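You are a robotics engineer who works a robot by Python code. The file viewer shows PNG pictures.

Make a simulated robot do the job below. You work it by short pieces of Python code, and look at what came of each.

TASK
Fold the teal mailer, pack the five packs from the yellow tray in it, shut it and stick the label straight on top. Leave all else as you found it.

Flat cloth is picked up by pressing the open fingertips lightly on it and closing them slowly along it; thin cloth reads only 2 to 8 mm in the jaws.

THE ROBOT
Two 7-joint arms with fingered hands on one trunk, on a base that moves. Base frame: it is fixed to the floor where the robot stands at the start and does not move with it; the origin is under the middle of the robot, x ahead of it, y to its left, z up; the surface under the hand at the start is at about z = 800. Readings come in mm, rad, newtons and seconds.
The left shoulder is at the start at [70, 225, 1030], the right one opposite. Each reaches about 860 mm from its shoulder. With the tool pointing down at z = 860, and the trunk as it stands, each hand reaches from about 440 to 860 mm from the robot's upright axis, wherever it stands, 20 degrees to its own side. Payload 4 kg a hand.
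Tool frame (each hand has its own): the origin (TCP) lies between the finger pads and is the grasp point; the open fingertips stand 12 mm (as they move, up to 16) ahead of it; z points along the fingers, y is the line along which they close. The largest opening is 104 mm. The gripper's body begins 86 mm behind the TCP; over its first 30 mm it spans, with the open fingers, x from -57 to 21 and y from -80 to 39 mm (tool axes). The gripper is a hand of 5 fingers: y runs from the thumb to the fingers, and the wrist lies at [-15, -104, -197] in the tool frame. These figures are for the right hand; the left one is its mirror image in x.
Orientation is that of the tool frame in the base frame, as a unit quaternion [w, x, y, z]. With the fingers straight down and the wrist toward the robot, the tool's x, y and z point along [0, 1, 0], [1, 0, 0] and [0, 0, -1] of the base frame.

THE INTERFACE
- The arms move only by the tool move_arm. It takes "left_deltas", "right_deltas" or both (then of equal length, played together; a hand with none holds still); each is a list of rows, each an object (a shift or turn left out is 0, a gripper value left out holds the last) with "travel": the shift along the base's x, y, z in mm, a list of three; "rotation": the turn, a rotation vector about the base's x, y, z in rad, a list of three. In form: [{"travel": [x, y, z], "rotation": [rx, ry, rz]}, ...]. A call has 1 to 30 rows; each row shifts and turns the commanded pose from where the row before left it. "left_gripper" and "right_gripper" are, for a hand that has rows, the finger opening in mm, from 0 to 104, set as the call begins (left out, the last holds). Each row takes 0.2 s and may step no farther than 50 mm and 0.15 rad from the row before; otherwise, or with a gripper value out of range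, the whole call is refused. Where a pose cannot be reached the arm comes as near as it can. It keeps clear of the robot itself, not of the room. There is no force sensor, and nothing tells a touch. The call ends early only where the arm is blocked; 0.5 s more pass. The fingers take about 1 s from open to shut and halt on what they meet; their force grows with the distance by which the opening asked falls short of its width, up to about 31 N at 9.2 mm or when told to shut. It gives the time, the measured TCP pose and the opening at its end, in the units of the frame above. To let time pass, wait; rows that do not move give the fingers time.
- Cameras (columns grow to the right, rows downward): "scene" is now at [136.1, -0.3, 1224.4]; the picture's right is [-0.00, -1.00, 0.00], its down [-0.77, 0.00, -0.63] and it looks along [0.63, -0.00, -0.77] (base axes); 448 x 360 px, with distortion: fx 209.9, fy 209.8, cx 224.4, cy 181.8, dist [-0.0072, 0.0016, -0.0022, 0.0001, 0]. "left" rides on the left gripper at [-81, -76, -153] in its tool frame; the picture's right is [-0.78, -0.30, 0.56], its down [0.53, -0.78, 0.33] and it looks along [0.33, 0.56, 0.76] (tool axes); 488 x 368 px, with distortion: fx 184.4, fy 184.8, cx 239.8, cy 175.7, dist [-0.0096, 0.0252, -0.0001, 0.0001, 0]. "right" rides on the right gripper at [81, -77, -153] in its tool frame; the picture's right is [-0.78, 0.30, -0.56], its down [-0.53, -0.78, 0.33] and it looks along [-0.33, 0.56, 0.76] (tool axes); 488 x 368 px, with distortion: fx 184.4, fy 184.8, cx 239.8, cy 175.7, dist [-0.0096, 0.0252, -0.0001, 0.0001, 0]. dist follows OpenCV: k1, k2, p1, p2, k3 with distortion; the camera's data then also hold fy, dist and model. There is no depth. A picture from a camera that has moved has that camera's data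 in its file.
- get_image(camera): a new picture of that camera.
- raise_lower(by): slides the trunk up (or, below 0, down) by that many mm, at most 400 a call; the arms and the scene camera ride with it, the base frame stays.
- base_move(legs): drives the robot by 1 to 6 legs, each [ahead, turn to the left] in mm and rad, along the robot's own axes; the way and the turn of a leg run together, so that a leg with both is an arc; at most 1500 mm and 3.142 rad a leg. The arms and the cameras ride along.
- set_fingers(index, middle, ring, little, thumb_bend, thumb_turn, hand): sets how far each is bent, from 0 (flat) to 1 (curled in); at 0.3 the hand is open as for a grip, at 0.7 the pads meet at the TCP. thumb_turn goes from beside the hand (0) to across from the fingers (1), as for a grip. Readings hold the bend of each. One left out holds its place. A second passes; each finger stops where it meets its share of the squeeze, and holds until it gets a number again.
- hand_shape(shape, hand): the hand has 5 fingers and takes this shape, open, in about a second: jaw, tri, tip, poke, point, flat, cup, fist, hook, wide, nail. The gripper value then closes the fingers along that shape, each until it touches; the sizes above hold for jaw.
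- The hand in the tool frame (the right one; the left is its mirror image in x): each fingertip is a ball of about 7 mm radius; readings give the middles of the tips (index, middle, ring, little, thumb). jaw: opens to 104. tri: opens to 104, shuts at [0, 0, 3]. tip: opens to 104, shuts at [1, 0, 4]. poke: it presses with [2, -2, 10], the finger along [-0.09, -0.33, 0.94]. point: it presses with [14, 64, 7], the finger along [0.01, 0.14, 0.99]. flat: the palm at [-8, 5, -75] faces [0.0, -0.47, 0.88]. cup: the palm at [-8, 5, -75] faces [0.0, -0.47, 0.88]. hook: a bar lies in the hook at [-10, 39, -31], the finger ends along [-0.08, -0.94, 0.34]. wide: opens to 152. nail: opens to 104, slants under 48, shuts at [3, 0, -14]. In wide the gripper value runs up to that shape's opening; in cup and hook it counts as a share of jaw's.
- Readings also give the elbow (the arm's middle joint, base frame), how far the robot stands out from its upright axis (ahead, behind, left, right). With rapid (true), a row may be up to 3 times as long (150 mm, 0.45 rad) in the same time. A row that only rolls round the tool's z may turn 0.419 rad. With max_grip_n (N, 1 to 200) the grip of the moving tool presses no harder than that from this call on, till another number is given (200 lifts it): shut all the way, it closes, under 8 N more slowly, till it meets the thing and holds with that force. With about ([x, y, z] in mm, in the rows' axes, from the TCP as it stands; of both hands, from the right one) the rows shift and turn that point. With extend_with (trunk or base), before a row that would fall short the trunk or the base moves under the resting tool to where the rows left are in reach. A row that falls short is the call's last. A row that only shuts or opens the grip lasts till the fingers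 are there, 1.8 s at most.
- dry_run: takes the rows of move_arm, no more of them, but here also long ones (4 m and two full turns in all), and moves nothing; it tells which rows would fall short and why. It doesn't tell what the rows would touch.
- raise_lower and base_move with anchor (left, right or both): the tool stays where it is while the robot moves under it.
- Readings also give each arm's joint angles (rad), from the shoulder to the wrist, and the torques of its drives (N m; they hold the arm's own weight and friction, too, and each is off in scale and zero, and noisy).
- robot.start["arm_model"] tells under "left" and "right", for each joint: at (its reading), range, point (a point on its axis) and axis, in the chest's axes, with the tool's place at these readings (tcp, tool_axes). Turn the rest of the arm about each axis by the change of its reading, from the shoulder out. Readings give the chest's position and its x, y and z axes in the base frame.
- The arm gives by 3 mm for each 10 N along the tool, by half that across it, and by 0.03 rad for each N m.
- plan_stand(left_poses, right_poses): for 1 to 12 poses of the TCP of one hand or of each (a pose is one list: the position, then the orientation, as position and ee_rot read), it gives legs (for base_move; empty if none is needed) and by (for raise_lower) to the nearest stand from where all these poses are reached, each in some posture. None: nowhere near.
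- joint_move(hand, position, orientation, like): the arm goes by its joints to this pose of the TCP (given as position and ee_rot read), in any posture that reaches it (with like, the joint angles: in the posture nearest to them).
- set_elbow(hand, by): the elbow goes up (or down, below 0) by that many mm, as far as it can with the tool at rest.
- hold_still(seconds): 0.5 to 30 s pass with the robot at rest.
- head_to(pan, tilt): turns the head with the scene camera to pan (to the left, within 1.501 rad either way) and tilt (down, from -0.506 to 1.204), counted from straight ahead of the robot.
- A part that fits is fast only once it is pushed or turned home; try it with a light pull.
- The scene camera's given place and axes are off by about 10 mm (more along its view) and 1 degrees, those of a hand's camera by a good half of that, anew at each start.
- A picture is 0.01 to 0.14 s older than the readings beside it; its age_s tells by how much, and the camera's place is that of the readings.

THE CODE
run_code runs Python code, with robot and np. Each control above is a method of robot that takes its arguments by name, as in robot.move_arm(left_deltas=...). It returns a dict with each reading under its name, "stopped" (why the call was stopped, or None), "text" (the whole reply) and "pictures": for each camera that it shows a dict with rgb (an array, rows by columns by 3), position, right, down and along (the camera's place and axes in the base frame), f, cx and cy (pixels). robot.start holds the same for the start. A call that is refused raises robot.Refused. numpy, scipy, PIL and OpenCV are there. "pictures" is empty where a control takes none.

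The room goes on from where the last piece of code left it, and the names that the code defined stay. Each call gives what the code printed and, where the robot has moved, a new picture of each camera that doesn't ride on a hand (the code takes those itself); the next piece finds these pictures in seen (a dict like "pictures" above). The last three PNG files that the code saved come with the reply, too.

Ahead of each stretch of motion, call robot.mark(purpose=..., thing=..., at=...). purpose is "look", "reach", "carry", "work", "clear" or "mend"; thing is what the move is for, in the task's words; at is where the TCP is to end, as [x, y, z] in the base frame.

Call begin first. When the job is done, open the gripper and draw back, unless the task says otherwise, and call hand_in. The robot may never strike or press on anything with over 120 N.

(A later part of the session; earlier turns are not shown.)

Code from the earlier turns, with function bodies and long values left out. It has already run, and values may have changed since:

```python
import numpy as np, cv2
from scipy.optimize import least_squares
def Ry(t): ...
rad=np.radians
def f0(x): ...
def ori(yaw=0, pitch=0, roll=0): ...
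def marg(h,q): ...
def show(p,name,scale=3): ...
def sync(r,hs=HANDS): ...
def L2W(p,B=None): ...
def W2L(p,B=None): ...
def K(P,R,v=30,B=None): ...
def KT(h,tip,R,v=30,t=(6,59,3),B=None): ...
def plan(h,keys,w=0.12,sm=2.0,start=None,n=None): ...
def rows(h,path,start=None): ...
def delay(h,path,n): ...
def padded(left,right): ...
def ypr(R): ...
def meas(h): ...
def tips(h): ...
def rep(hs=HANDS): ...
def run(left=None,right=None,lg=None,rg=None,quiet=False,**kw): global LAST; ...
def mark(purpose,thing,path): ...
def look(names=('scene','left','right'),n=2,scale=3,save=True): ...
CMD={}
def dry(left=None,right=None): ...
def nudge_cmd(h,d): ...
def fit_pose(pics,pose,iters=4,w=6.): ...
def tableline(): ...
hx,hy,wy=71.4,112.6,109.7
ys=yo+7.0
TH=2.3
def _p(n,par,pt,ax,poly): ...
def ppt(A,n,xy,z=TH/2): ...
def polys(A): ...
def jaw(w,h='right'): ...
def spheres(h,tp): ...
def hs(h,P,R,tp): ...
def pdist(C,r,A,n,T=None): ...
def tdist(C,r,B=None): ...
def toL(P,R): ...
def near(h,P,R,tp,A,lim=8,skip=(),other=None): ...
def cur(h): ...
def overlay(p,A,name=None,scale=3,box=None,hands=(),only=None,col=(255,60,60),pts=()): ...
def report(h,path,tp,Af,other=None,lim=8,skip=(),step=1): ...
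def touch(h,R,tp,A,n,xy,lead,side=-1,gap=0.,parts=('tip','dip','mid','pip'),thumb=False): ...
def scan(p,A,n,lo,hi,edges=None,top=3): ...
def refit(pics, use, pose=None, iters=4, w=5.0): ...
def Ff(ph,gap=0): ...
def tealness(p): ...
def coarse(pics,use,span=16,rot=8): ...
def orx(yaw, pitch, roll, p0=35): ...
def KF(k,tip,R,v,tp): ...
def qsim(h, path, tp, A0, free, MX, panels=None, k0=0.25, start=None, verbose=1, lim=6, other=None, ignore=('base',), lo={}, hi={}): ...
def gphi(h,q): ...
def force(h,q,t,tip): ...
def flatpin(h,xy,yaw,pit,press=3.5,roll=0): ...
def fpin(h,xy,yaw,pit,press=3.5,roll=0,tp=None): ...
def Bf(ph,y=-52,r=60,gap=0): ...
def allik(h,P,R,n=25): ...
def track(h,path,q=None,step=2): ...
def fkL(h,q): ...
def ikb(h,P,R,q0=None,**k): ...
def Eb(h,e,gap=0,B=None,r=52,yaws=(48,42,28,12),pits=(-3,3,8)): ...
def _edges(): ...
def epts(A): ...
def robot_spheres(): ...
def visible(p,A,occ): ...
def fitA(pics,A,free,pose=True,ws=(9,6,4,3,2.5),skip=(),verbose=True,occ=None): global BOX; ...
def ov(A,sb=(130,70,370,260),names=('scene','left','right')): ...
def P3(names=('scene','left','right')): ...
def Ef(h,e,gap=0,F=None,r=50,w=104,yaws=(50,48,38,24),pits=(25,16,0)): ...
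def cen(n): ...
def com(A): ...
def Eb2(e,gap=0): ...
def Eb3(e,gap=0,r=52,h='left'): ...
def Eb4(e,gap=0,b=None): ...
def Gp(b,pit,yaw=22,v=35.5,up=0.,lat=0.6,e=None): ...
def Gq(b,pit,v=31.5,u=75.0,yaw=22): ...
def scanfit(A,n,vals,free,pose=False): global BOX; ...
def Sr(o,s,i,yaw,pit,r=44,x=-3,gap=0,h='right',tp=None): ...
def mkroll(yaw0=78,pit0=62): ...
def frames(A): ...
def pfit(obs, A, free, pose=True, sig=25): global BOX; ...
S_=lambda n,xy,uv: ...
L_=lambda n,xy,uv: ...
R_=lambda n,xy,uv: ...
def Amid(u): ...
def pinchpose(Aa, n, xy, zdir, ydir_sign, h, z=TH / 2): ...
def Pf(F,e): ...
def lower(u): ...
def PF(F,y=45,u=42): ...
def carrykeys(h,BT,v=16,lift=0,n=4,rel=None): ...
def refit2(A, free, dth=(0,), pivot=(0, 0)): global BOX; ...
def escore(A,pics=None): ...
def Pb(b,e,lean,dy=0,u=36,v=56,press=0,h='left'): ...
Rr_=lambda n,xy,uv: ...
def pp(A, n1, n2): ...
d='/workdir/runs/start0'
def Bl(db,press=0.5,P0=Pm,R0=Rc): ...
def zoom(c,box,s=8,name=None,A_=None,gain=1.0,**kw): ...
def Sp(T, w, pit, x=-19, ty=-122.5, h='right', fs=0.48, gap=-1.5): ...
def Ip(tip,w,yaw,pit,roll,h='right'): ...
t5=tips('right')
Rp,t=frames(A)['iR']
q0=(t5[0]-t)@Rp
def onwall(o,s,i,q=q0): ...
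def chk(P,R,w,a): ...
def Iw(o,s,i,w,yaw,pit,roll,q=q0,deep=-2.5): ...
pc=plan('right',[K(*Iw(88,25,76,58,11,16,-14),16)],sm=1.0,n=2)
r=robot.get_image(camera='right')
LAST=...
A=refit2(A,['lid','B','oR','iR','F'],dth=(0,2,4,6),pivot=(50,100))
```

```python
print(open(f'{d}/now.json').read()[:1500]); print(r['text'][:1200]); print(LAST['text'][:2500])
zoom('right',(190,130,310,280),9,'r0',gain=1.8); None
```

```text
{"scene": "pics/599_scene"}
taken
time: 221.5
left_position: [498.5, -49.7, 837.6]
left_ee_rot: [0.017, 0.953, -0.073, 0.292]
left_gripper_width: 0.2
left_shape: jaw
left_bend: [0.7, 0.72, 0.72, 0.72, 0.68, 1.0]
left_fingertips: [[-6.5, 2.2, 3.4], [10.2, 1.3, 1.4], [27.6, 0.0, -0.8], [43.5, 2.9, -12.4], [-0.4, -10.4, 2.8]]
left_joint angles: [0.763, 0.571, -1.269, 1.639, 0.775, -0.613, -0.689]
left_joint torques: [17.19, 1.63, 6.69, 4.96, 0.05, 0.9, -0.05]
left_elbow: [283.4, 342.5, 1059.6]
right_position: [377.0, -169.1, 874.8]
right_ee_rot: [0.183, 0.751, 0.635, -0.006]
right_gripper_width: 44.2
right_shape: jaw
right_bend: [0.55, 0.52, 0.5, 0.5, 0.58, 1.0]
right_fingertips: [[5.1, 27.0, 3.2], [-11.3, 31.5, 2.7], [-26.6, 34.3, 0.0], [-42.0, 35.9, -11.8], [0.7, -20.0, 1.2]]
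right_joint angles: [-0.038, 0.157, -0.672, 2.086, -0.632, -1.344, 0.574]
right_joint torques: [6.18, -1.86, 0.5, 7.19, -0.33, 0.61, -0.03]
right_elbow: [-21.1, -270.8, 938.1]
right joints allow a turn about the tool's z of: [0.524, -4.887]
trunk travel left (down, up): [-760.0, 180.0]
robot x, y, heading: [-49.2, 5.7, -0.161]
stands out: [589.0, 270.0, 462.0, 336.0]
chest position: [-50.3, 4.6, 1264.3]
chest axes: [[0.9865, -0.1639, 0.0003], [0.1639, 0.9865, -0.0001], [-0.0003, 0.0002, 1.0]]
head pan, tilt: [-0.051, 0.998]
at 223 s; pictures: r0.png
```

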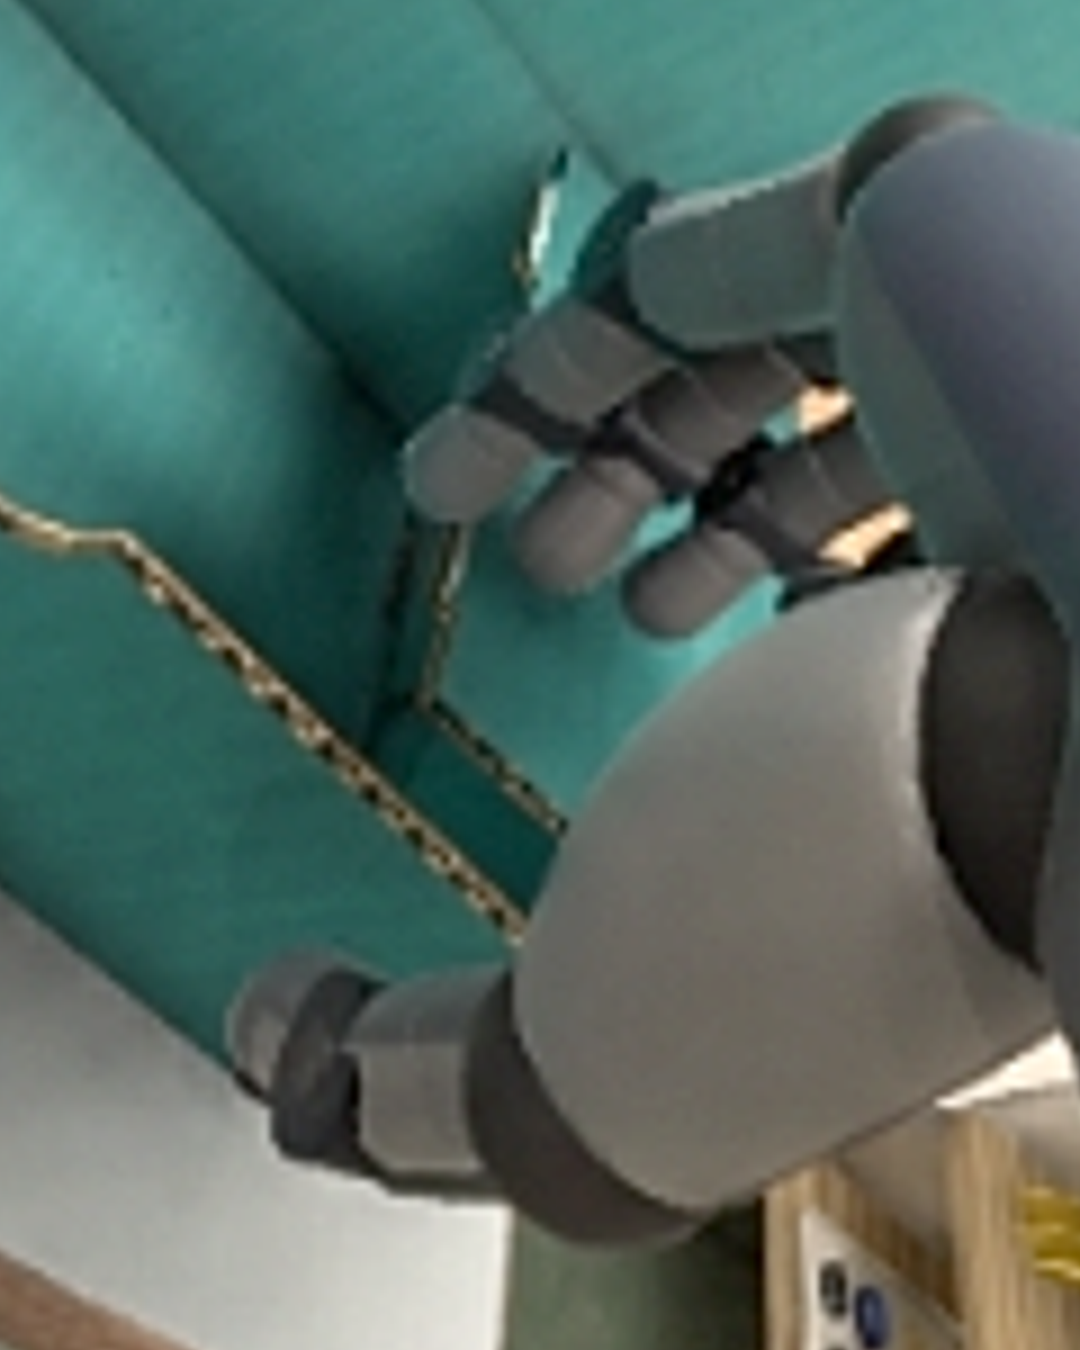

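```python
LAST['right_fingertips']=[list(x) for x in np.array(jaw(58))]
tpj=np.array(jaw(58)); t5=tips('right'); Rp,t=frames(A)['iR']; q1=(t5[1]-t)@Rp
print(t5.round(1)); print('mid on wall',q1.round(1),'r',-q1[1]-ys, 'ring',((t5[2]-t)@Rp).round(1)); print(A)
def two(C,roll,yt=None,xt=None,zt=60,g=(30,15)):
    def f(v):
        R=ori(v[0],v[1],roll); T=C+R@(tpj[4]-tpj[1]); return [T[1]-yt if yt is not None else T[0]-xt,T[2]-zt]
    v=least_squares(f,g).x; R=ori(v[0],v[1],roll); return C-R@tpj[1],R
def xF(F,z): return -hx-(z-1.15)/np.tan(rad(F))-(TH/2+6.5)/np.sin(rad(F))
q1[2]=-5.0
s0=A['sR']; i0=A['iR']
ST=[((76,s0,i0),dict(yt=-85,zt=62),-14),((78,s0,i0-2),dict(yt=-101,zt=61),-13),((83,s0+2,i0-7),dict(yt=-102,zt=60),-12),((89,30,74),dict(xt=xF(88,60),zt=60),-12),
    ((90,44,72),dict(xt=xF(89,60),zt=60),-15),((90,56,74),dict(xt=xF(89,63),zt=63),-20)]
KS=[]
for (o,s,i),kw,roll in ST:
    a=dict(A,oR=o,sR=s,iR=i,F=89 if o>85 else 82); Rp,t=frames(a)['iR']; P,R=two(Rp@q1+t,roll,**kw); KS.append((P,R)); print(o,s+i+o-90,end=' '); chk(P,R,58,a)
```

```text
[[ -33.6  -49.6   79.2]
 [ -32.   -66.1   82.7]
 [ -31.6  -81.3   90.6]
 [ -35.9  -92.4  109.1]
 [-102.7  -64.3   62.1]]
mid on wall [ -32.  -256.7   -8.1] r 63.838047437043144 ring [ -31.6 -241.   -14.7]
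{'F': 81.533488538184, 'eFL': -7.880809608972633, 'eFR': 89.0, 'B': 90.30946630262977, 'lid': 0.1472359357400715, 'wR': 2.279445146309027, 'eBR': 90.0, 'tuck': -0.4887748630505374, 'wL': -1.6292304933742296, 'eBL': 111.74787757538988, 'oR': 74.86997237560252, 'sR': 25.0, 'iR': 84.8822444336757, 'ry': 0.0, 'rx': 0.0, 'dz': 0.0, 'oL': 0.0}
76 95.88224443367568 58 [ 22.   12.7 -14. ] [-69. -69.  72.] idx [-39. -50.  75.] thumb [-101.  -85.   62.] f [ 1.2 -2.   4.4 21.9] ['iR~tip1 -2']
78 95.88224443367568 58 [ 38.6  14.1 -13. ] [-66. -77.  72.] idx [-43. -49.  76.] thumb [ -92. -101.   61.] f [-1.  -2.   4.4 21.5] ['F~tip4 3', 'eFR~tip4 6', 'iR~tip1 -2']
83 97.88224443367568 58 [ 47.   13.8 -12. ] [-64. -75.  71.] idx [-45. -44.  75.] thumb [ -86. -102.   60.] f [-1.9 -2.   3.8 20.4] ['F~tip4 -2', 'eFR~tip4 1', 'iR~tip1 -2']
89 103 58 [ 54.3   9.3 -12. ] [-62. -70.  68.] idx [-46. -38.  69.] thumb [ -81. -101.   60.] f [-2.2 -2.   3.2 19.2] ['F~tip4 0', 'eFR~tip4 4', 'oR~tip4 8', 'iR~tip0 -2']
90 116 58 [ 58.8  -3.5 -15. ] [-61. -72.  60.] idx [-46. -39.  53.] thumb [ -80. -103.   60.] f [-1.4 -2.   2.2 17.5] ['F~tip4 -1', 'eFR~tip4 1', 'oR~tip4 4', 'sR~tip_ip 7', 'iR~tip1 -2']
90 130 58 [ 62.9 -19.9 -20. ] [-61. -76.  54.] idx [-47. -47.  37.] thumb [ -80. -106.   63.] f [-1.  -2.   1.8 17. ] ['F~tip4 -1', 'eFR~tip4 -0', 'oR~tip4 2', 'sR~tip_ip 6', 'iR~tip1 -2']
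at 223 s; pictures: none, as the robot has not moved
```

```python
Pm,Rm=toL(*meas('left')); Pc,Rc=toL(*CMD['left']); print(Pm.round(1),Pc.round(1))
PL_HOLD=CMD['left']
pl=plan('left',[K((Pm[0]-0.5,Pc[1],29.8),Ry(-rad(2))@Rc,2.5)],sm=1.2)
pr=delay('right',plan('right',[K(P,R,8) for P,R in KS[:4]],sm=1.5,w=0.09),1)
full=pr+plan('right',[K(P,R,8) for P,R in KS[4:]],sm=1.5,w=0.09,start=pr[-1])
print(len(pl),len(pr))
if dry(pl,full):
    mark('work','teal mailer: stand the front wall and right side wall upright',pr)
    run(pl,pr); print(tips('right').round(1))
    look(n=2)
    A.update(F=87,oR=88,sR=30,iR=75,B=92)
    A=fitA(P3(),A,['lid','B','oR','iR','F'],ws=(9,6,4,3,2.5)); print(escore(A)); ov(A)
```

```text
[18.  87.7 37.1] [19.7 87.5 36.3]
4 13
dry 20 rows: every row is in reach
t 226.6 stopped: None
  left at [17.1 86.5 34. ] ypr [-84.1  -0.4  36.4] err [-0.3 -1.   4.2] rot [-0.004 -0.005 -0.002] w 0.2
    q [0.735, 0.574, -1.258, 1.646, 0.716, -0.579, -0.682] tq [12.09, 1.87, 4.08, 3.76, 0.27, 0.03, 0.01] elbow [-299.  411.  256.]
  right at [-60.  -70.7  68.9] ypr [ 54.3   9.4 -11.9] err [ 1.6 -0.4  0.7] rot [ 0.002  0.001 -0.   ] w 58.0
    q [0.257, 0.73, -0.764, 2.089, 0.473, -0.899, 0.031] tq [10.68, 4.15, 2.86, 5.58, 0.01, 0.88, -0.12] elbow [-334. -420.  222.]
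[[ -43.9  -37.5   69.8]
 [ -30.8  -46.9   73. ]
 [ -18.8  -56.6   79.1]
 [  -8.1  -62.8   95.6]
 [ -79.2 -100.2   60.8]]
shift [ 2.4 -2.   0.3] {'lid': '-2.5(0.6)', 'B': '93.6(0.4)', 'oR': '76.0(0.3)', 'iR': '78.8(0.3)', 'F': '86.7(0.2)'} n [251, 239, 217] rms 0.42
0.9040762547099429
at 227 s; pictures: scene, scene.png, left.png, right.png
```

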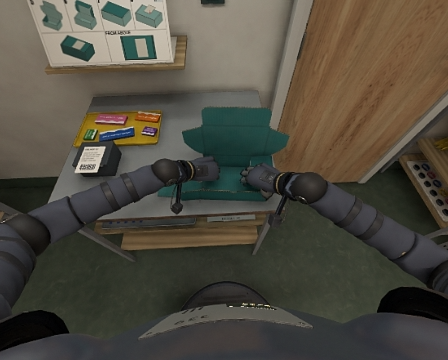

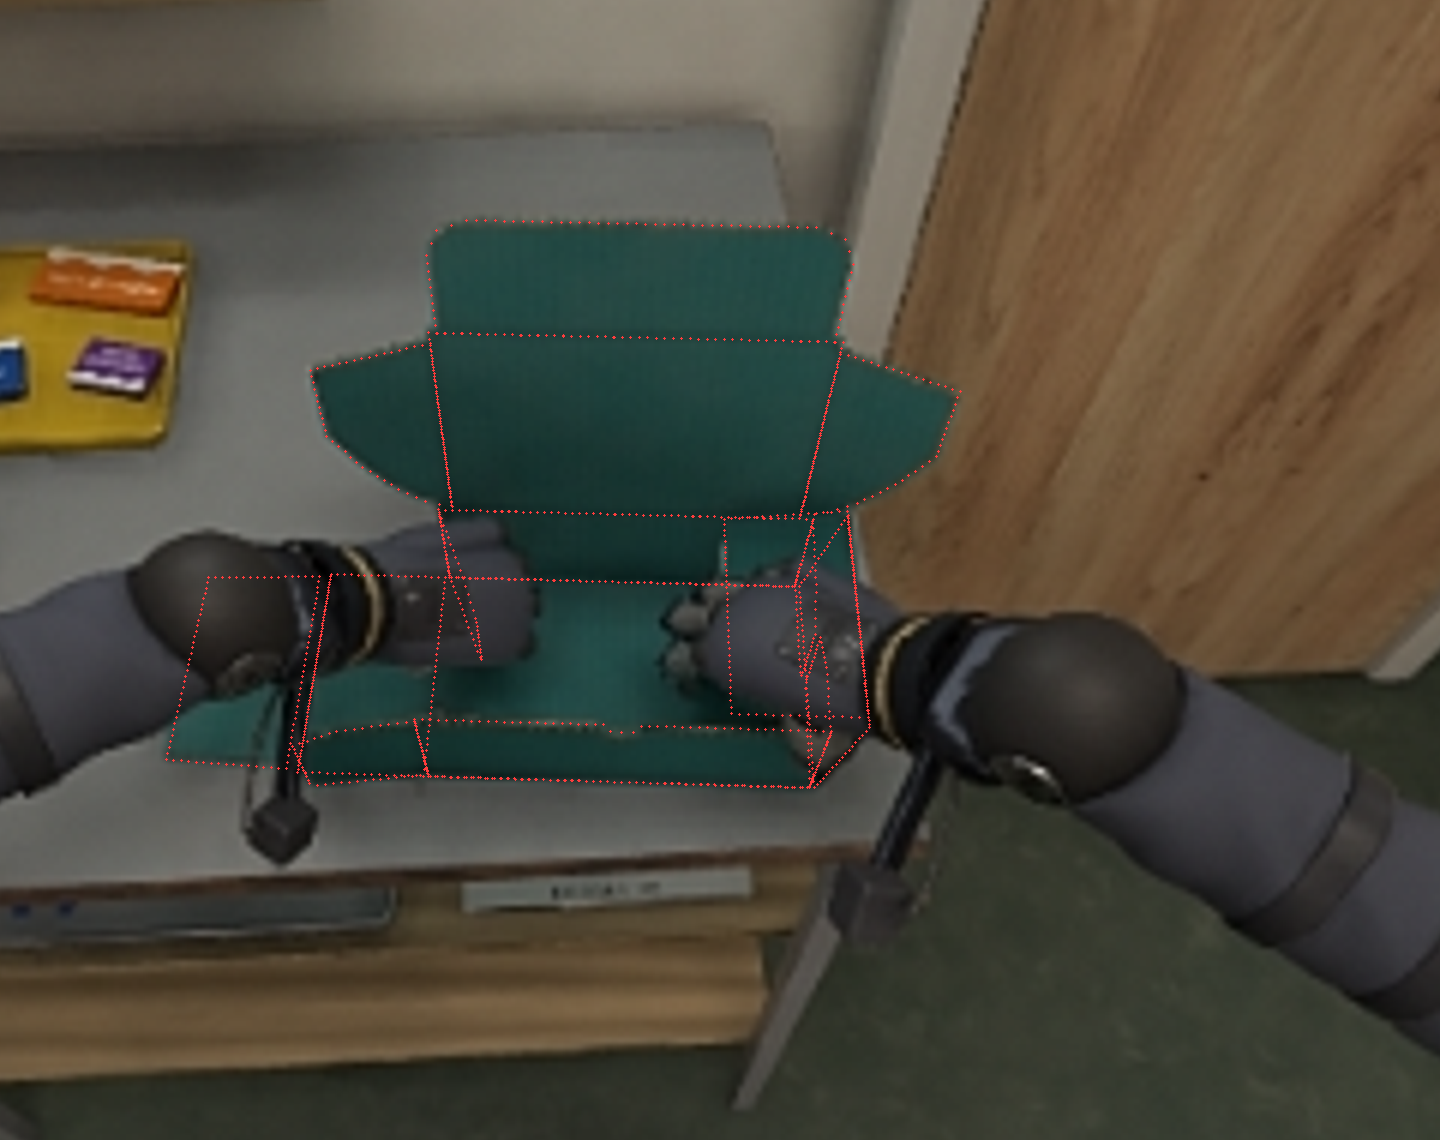

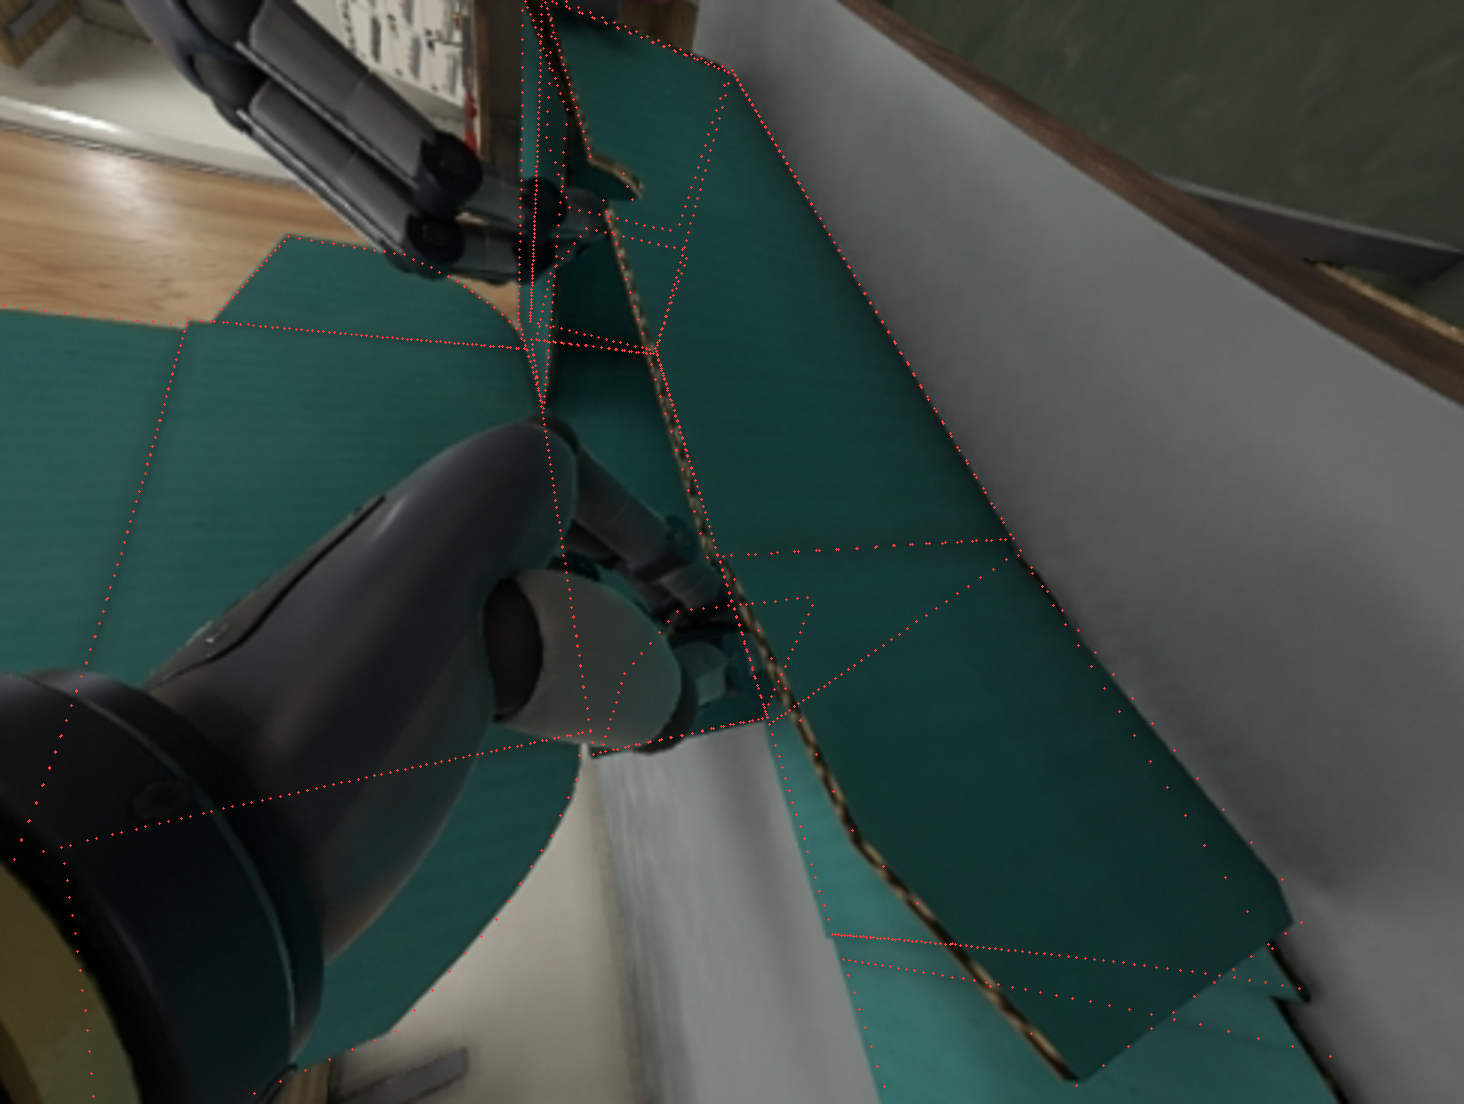

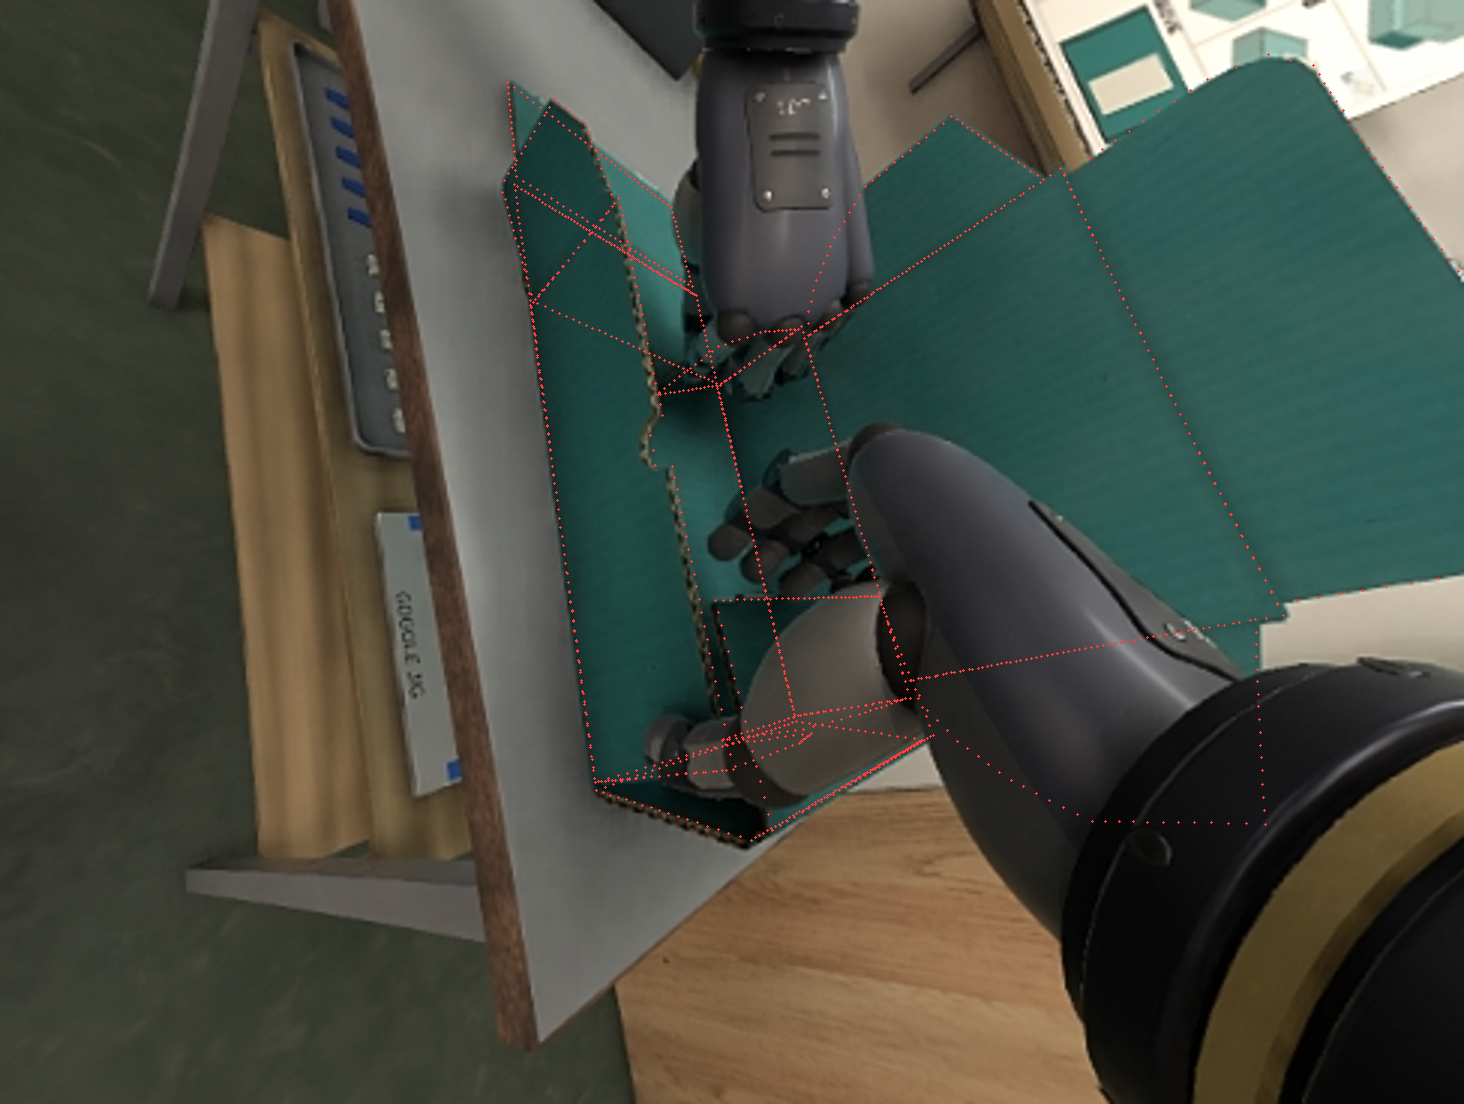

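```python
tpj=np.array(LAST['right_fingertips']); print(tpj, np.array(jaw(58)).round(1)); tpj=np.array(jaw(58))
print(tips('right').round(1))
def two(C,roll,yt=None,xt=None,zt=60,g=(40,10),k=2):
    def f(v):
        R=ori(v[0],v[1],roll); T=C+R@(tpj[4]-tpj[k]); return [T[1]-yt if yt is not None else T[0]-xt,T[2]-zt]
    v=least_squares(f,g).x; R=ori(v[0],v[1],roll); return C-R@tpj[k],R
def ringkey(o,s,i,F,zt,roll,deep=-2.,r=46,xc=-11):
    a=dict(A,oR=o,sR=s,iR=i,F=F,B=90,lid=0); Rp,t=frames(a)['iR']; C=Rp@np.array([xc,-(ys+r),-5.])+t
    for _ in range(4):
        P,R=two(C,roll,xt=xF(F,zt),zt=zt); dd=pdist((tpj@R.T+P)[:4],np.full(4,7.),a,'iR').min(); C=C-Rp[:,2]*(deep-dd)
    print(o,o+s+i-90,end=' '); chk(P,R,58,a); return P,R
s0,i0=A['sR'],A['iR']
Pc,Rc=toL(*CMD['right']); th0=Pc+Rc@tpj[4]
k0=(th0-ori(52,20,-10)@tpj[4],ori(52,20,-10)); chk(*k0,58,A)
k1=ringkey(76,s0,i0,86,61,-6,deep=7)
k2=ringkey(76,s0,i0,86.5,61,-5,deep=-3)
k3=ringkey(83,32,76,88,60,-5); k4=ringkey(90,38,72,89,58,-5); k5=ringkey(90,52,73,89,57,-7); k6=ringkey(90,62,77,89,60,-10)
```

```text
[[  6.   36.3   3.8]
 [-10.4  36.2   3.9]
 [-26.8  35.8   1.1]
 [-42.2  39.2 -12.2]
 [  0.1 -36.    2.4]] [[  6.   35.7   3.4]
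 [-11.   36.2   4.2]
 [-27.6  36.8   0.2]
 [-42.6  36.2 -15.9]
 [  0.  -36.7   2.6]]
[[-46.5 -35.2  69.8]
 [-33.5 -44.7  73. ]
 [-21.5 -54.5  79.1]
 [-10.9 -60.8  95.6]
 [-82.2 -97.7  60.8]]
58 [ 52.  20. -10.] [-65. -70.  75.] idx [-50. -38.  83.] thumb [-84. -98.  60.] f [13.7  7.3 10.4 26.6] ['F~tip4 1', 'eFR~tip4 6', 'iR~tip1 7']
76 94.78834595131403 58 [19.9 22.5 -6. ] [-52. -68.  78.] idx [-22. -50.  88.] thumb [-82. -81.  61.] f [ 8.4  7.  11.3 26.1] ['F~tip4 -2', 'iR~tip1 7']
76 94.78834595131403 58 [36.7 15.  -5. ] [-55. -82.  73.] idx [-31. -55.  78.] thumb [ -83. -103.   61.] f [-2.5 -3.   1.3 16.8] ['F~tip4 -1', 'eFR~tip4 1', 'iR~tip1 -3']
83 101 58 [42.3 12.4 -5. ] [-56. -76.  70.] idx [-34. -47.  74.] thumb [ -81. -100.   60.] f [-0.5 -2.   1.1 15.1] ['F~tip4 -1', 'eFR~tip4 3', 'iR~tip1 -2']
90 110 58 [46.9  6.7 -5. ] [-56. -71.  65.] idx [-36. -40.  65.] thumb [-80. -97.  58.] f [ 1.1 -2.  -0.6 11.7] ['F~tip4 -1', 'eFR~tip_ip 5', 'oR~tip_ip 8', 'iR~tip1 -2']
90 125 58 [49.1 -4.2 -7. ] [-56. -75.  57.] idx [-37. -45.  50.] thumb [ -80. -103.   57.] f [ 3.8 -1.3 -2.   8. ] ['F~tip4 -1', 'eFR~tip4 1', 'oR~tip4 4', 'sR~tip_ip 5', 'iR~tip2 -2']
90 139 58 [ 49.9 -16.  -10. ] [-56. -80.  52.] idx [-37. -52.  38.] thumb [ -80. -107.   60.] f [ 7.   0.4 -2.   6.2] ['F~tip4 -1', 'eFR~tip4 -0', 'oR~tip4 2', 'sR~tip_ip 3', 'iR~tip2 -2']
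at 227 s; pictures: none, as the robot has not moved
```

```python
xc=-9
k1=ringkey(76,s0,i0,86,61,-6,deep=8,xc=-12.5)
k2=ringkey(76,s0,i0,86.5,61,-5,deep=-3,xc=-10)
k3=ringkey(83,32,77,88,60,-5,xc=xc); k4=ringkey(90,40,73,89,58,-5,xc=xc)
pa=plan('right',[K(*k0,8),K(*k1,10),K(*k2,6)],sm=1.3,w=0.13)
pb=plan('right',[K(*k3,5),K(*k4,6)],sm=1.5,w=0.07,start=pa[-1])
pl=delay('left',plan('left',[(PL_HOLD[0],PL_HOLD[1],4)],sm=1.2),len(pa)-2)
pr=pa+[pa[-1]]+pb
for P,R in pr: chk(*toL(P,R),58,A)
if dry(pl,pr):
    mark('work','teal mailer: roll the right inner wall in, thumb holding the front wall upright',pr)
    run(pl,pr); print(tips('right').round(1))
    look(n=2)
    A.update(F=88,oR=88,sR=40,iR=73,B=90.5,lid=-1)
    A=fitA(P3(),A,['lid','B','oR','iR','F'],ws=(9,6,4,3,2.5)); print(escore(A)); ov(A)
```

```text
76 94.78834595131403 58 [20.  23.7 -6. ] [-53. -68.  78.] idx [-23. -50.  89.] thumb [-83. -81.  61.] f [ 9.3  8.  12.3 27. ] ['F~tip4 -1']
76 94.78834595131403 58 [33.9 14.9 -5. ] [-54. -79.  73.] idx [-29. -54.  78.] thumb [ -83. -100.   61.] f [-2.  -3.   1.3 16.7] ['F~tip4 -1', 'eFR~tip4 4', 'iR~tip1 -3']
83 102 58 [38.6 11.5 -5. ] [-54. -73.  70.] idx [-30. -46.  73.] thumb [-81. -96.  60.] f [-0.  -2.   0.7 14.5] ['F~tip4 -1', 'eFR~tip4 7', 'iR~tip1 -2']
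90 113 58 [44.3  4.1 -5. ] [-54. -69.  63.] idx [-33. -40.  62.] thumb [-80. -95.  58.] f [ 1.9 -2.  -1.4 10.2] ['F~tip4 -1', 'eFR~tip_ip 7', 'iR~tip1 -2']
58 [ 53.4  12.3 -11.5] [-65. -69.  70.] idx [-49. -36.  73.] thumb [-84. -98.  60.] f [13.6  4.4  2.2 19.4] ['F~tip4 1', 'eFR~tip4 6', 'iR~tip2 2']
58 [ 51.1  18.5 -10.2] [-65. -70.  74.] idx [-49. -38.  81.] thumb [-84. -98.  60.] f [13.2  6.   8.8 25.2] ['F~tip4 1', 'eFR~tip4 7', 'iR~tip1 6']
58 [44.8 21.  -9.3] [-63. -69.  75.] idx [-43. -40.  84.] thumb [-85. -95.  60.] f [12.8  6.4 11.  26.9] ['F~tip4 1', 'iR~tip1 6']
58 [37.2 22.  -8.4] [-60. -69.  76.] idx [-37. -42.  85.] thumb [-85. -91.  60.] f [11.6  6.4 11.6 27.1] ['F~tip4 1', 'iR~tip1 6']
58 [29.6 22.8 -7.4] [-57. -69.  77.] idx [-31. -45.  87.] thumb [-84. -87.  61.] f [10.4  7.2 12.  27.1] ['F~tip4 1', 'iR~tip1 7']
58 [23.1 23.2 -6.4] [-54. -69.  78.] idx [-25. -49.  88.] thumb [-84. -83.  61.] f [ 9.2  7.4 11.9 26.7] ['F~tip4 -0', 'iR~tip1 7']
58 [24.8 20.6 -5.9] [-54. -72.  76.] idx [-25. -51.  85.] thumb [-83. -88.  61.] f [ 5.4  4.2  8.6 23.6] ['F~tip4 -0', 'iR~tip1 4']
58 [31.2 16.6 -5.4] [-54. -77.  74.] idx [-27. -53.  80.] thumb [-83. -96.  61.] f [ 0.2 -0.9  3.5 18.8] ['F~tip4 -1', 'eFR~tip4 7', 'iR~tip1 -1']
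58 [33.9 14.9 -5. ] [-54. -79.  73.] idx [-29. -54.  78.] thumb [ -83. -100.   61.] f [-2.  -3.   1.3 16.7] ['F~tip4 -1', 'eFR~tip4 4', 'iR~tip1 -3']
58 [33.9 14.9 -5. ] [-54. -79.  73.] idx [-29. -54.  78.] thumb [ -83. -100.   61.] f [-2.  -3.   1.3 16.7] ['F~tip4 -1', 'eFR~tip4 4', 'iR~tip1 -3']
58 [35.1 14.  -5. ] [-54. -78.  72.] idx [-29. -52.  77.] thumb [-82. -99.  61.] f [-1.5 -4.2  0.2 15.7] ['F~tip4 -1', 'eFR~tip4 5', 'iR~tip1 -4']
58 [38.1 11.6 -5.1] [-54. -74.  70.] idx [-30. -47.  73.] thumb [-81. -97.  60.] f [ 2.3 -7.4 -3.  12.7] ['F~tip4 -2', 'eFR~tip_ip 6', 'iR~tip1 -7']
58 [41.   8.4 -5.1] [-54. -72.  67.] idx [-31. -43.  68.] thumb [-81. -96.  59.] f [ 6.8 -3.9 -7.4  8.6] ['F~tip4 -3', 'eFR~tip_ip 5', 'iR~tip2 -7']
58 [43.4  5.4 -5.1] [-54. -70.  64.] idx [-32. -41.  64.] thumb [-80. -95.  58.] f [11.1  1.7 -4.4  4.4] ['F~tip4 -3', 'eFR~tip_ip 5', 'iR~tip2 -4']
58 [44.3  4.1 -5. ] [-54. -69.  63.] idx [-33. -40.  62.] thumb [-80. -95.  58.] f [12.9  3.9 -2.7  2.6] ['F~tip4 -3', 'eFR~tip_ip 5', 'iR~tip2 -3']
dry 15 rows: every row is in reach
t 230.7 stopped: None
  left at [17.8 89.2 35.4] ypr [-84.7  -0.9  34.4] err [ 0.  -0.2 -0.9] rot [-0.    -0.004 -0.001] w 0.2
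    q [0.764, 0.571, -1.271, 1.637, 0.775, -0.607, -0.695] tq [16.91, 1.83, 6.93, 5.2, -0.14, 0.87, -0.04] elbow [-290.  414.  260.]
  right at [-53.1 -70.7  63.5] ypr [44.4  4.3 -5.2] err [ 1.2 -1.4  0.3] rot [ 0.    -0.005  0.002] w 56.9
    q [0.225, 0.578, -0.627, 2.033, 0.469, -1.108, 0.082] tq [9.58, 3.65, 2.36, 5.67, 0.05, 0.65, -0.02] elbow [-340. -377.  194.]
[[-31.2 -41.   61.9]
 [-19.8 -52.7  63.3]
 [ -9.  -64.6  67.5]
 [  2.6 -73.   82.4]
 [-78.9 -96.3  58.8]]
shift [ 2.4 -0.8  0.5] {'lid': '-1.0(0.8)', 'B': '91.0(0.5)', 'oR': '83.5(0.4)', 'iR': '79.1(0.6)', 'F': '87.2(0.2)'} n [243, 251, 161] rms 0.48
0.8605020578716258
at 231 s; pictures: scene, scene.png, left.png, right.png
```

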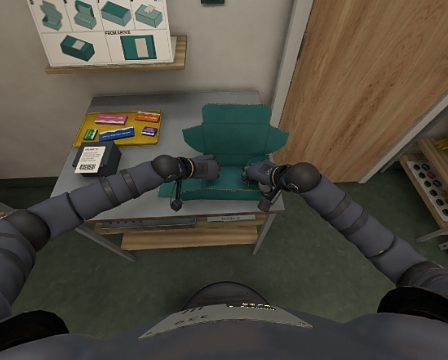

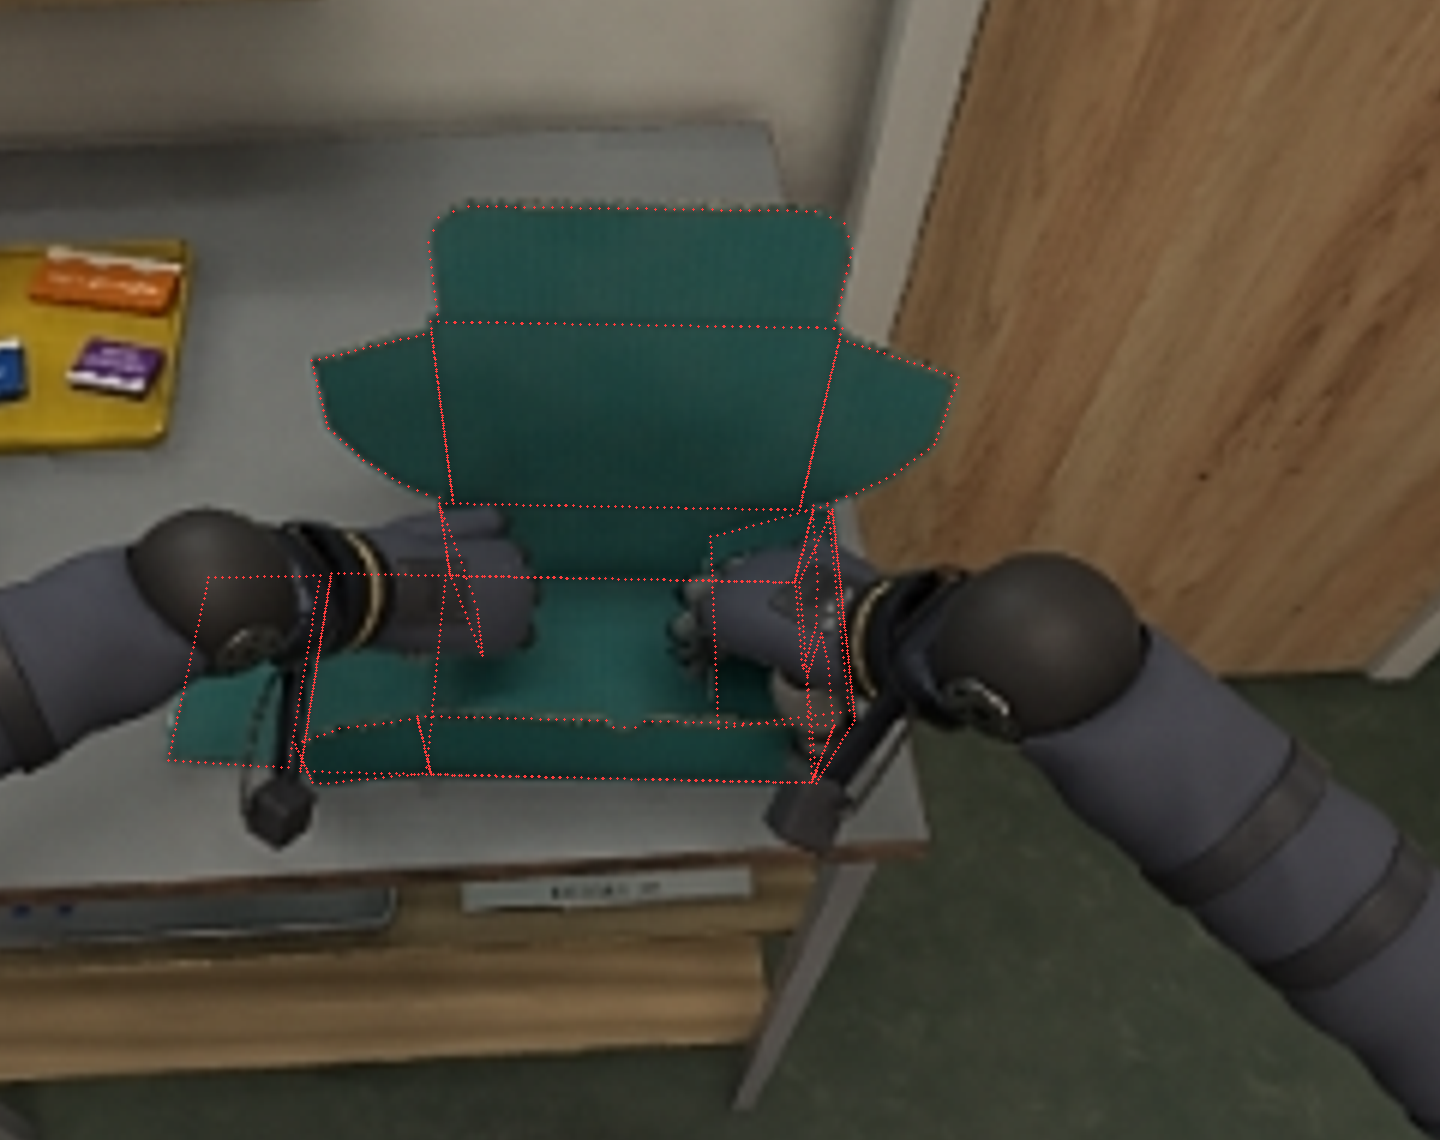

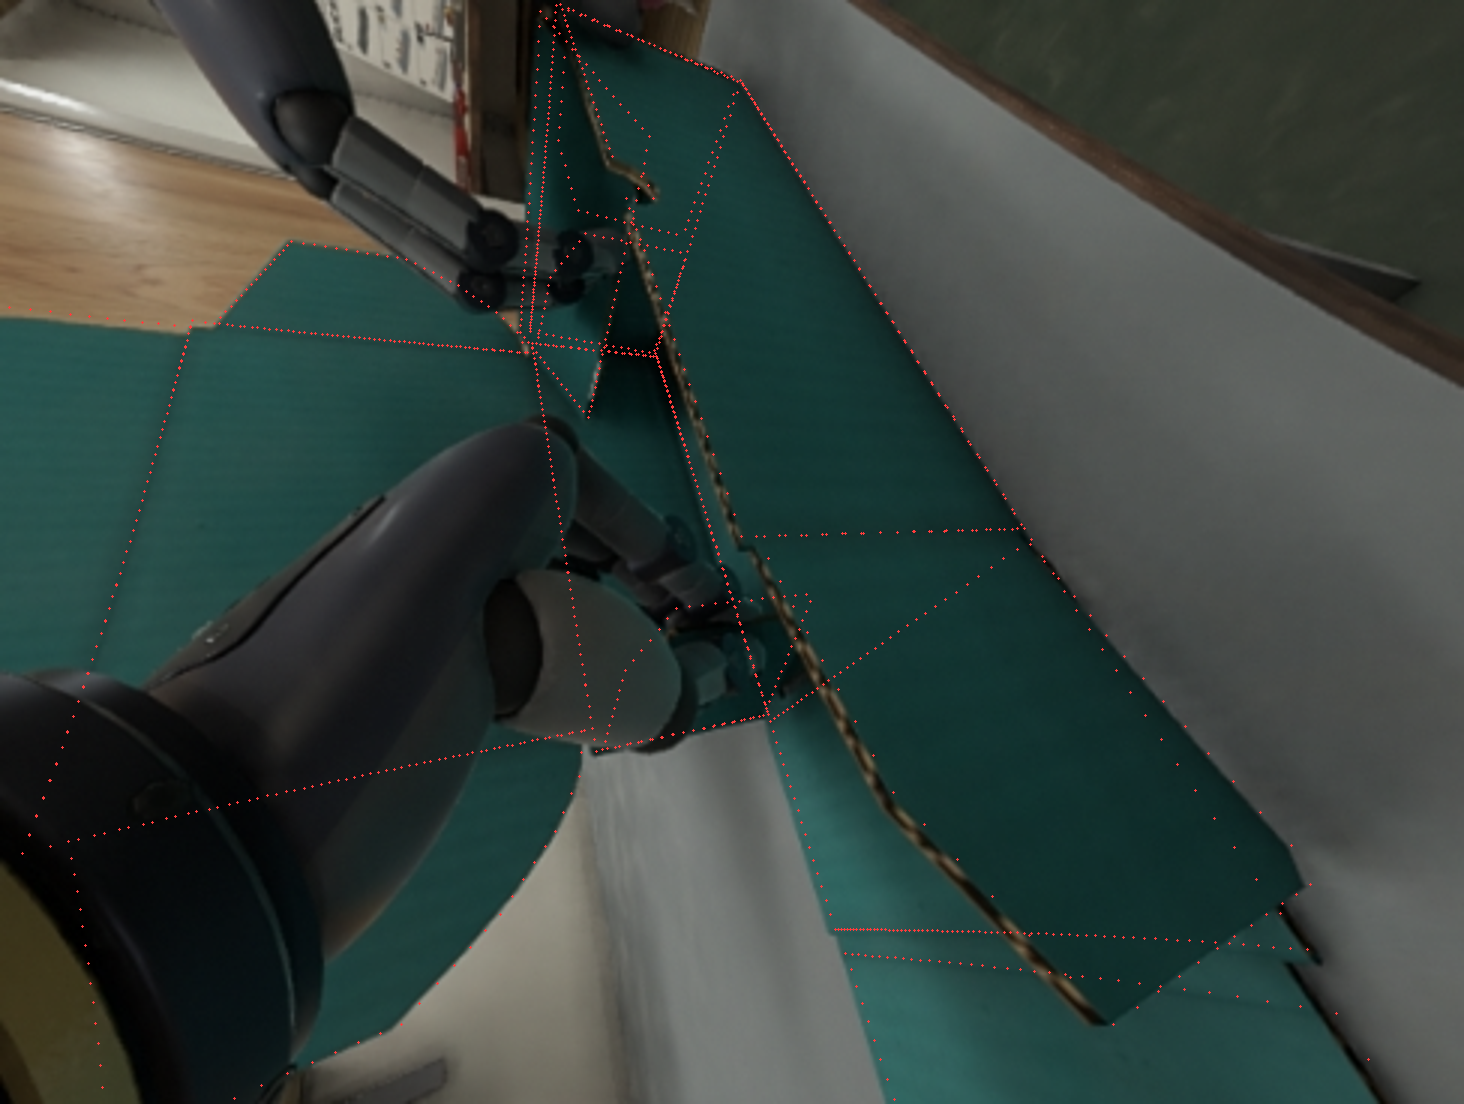

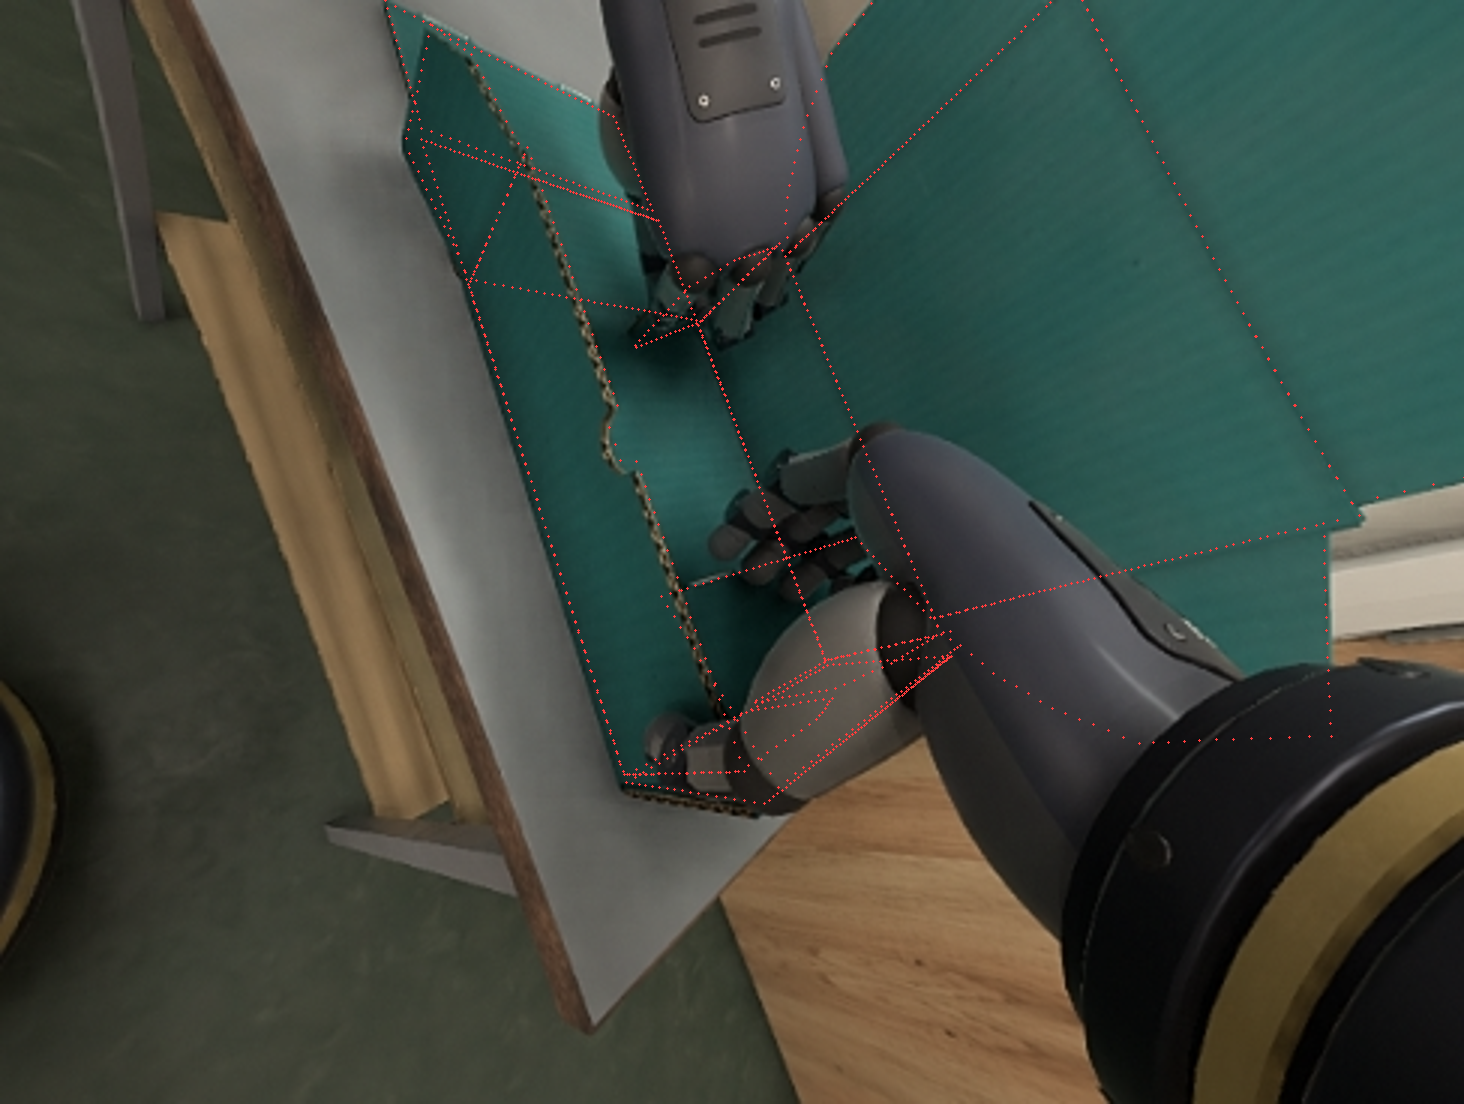

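```python
t5=tips('right'); Rp,t=frames(A)['iR']; print(((t5-t)@Rp)[:4].round(1), ys)
rr=-((t5[2]-t)@Rp)[1]-ys; xc=t5[2][0]; print(rr,xc)
k5=ringkey(89,47,75,88.5,58,-6,xc=xc+0.5,r=rr+1); k6=ringkey(90,56,76,89,57,-8,xc=xc+1,r=rr+1); k7=ringkey(90,63,78,89,56,-11,xc=xc+1,r=rr+1)
pr=delay('right',plan('right',[K(*k5,5),K(*k6,6),K(*k7,6)],sm=1.5,w=0.07),1)
Pc,Rc=toL(*CMD['left']); pl=plan('left',[K(Pc+[0.8,0,1.8],Rc,2)],sm=1.2)
if dry(pl,pr):
    mark('work','teal mailer: roll the right inner wall down inside',pr)
    run(pl,pr); print(tips('right').round(1))
    look(n=2)
    A.update(F=88,oR=87,sR=63,iR=79,B=89.5,lid=0)
    A=fitA(P3(),A,['lid','B','oR','iR','F'],ws=(9,6,4,3,2.5)); print(escore(A)); ov(A)
```

```text
[[ -33.9 -271.1  -11.9]
 [ -22.7 -259.6   -8.6]
 [ -12.  -246.9   -7.9]
 [  -0.5 -233.3  -18.4]] 192.89999999999998
53.973796474832426 -11.96074067805568
89 121 58 [49.2 -5.5 -6. ] [-56. -68.  57.] idx [-37. -38.  50.] thumb [-81. -96.  58.] f [ 4.  -1.8 -2.   8.9] ['F~tip4 -1', 'eFR~tip_ip 6', 'iR~tip2 -2']
90 132 58 [ 49.6 -13.5  -8. ] [-56. -71.  51.] idx [-37. -42.  39.] thumb [-80. -98.  57.] f [ 6.2 -0.4 -2.   7.3] ['F~tip4 -1', 'eFR~tip4 6', 'sR~tip_ip 7', 'iR~tip2 -2']
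90 141 58 [ 49.9 -20.  -11. ] [-56. -74.  46.] idx [-37. -48.  30.] thumb [ -80. -100.   56.] f [ 7.6  0.5 -2.   6.3] ['F~tip_ip -1', 'eFR~tip4 4', 'oR~tip4 6', 'sR~tip_ip 6', 'iR~tip2 -2']
dry 9 rows: every row is in reach
t 233.0 stopped: None
  left at [14.8 88.9 38.1] ypr [-85.3  -0.8  34.4] err [-2.1 -1.   0. ] rot [-0.002 -0.004 -0.003] w 0.2
    q [0.77, 0.571, -1.271, 1.639, 0.782, -0.609, -0.698] tq [17.94, 2.95, 7.52, 4.32, -0.24, 0.82, -0.05] elbow [-291.  418.  262.]
  right at [-54.  -75.2  46.1] ypr [ 49.8 -19.9 -11.2] err [ 1.8 -0.8  0.1] rot [-0.001 -0.004 -0.001] w 58.5
    q [0.483, 0.438, -0.817, 1.843, 0.449, -1.548, 0.047] tq [12.96, 1.97, 2.38, 4.54, -0.01, -0.08, -0.02] elbow [-277. -326.  200.]
[[ -34.9  -48.3   29.3]
 [ -22.1  -58.4   32. ]
 [  -8.3  -67.4   38.8]
 [   4.4  -70.8   52.5]
 [ -77.8 -101.6   56.1]]
shift [ 2.3 -3.6  1.1] {'lid': '-1.3(1.1)', 'B': '89.7(0.7)', 'oR': '85.7(0.5)', 'iR': '79.5(1.1)', 'F': '88.6(0.2)'} n [203, 230, 82] rms 0.47
0.8732119892449052
at 233 s; pictures: scene, scene.png, left.png, right.png
```

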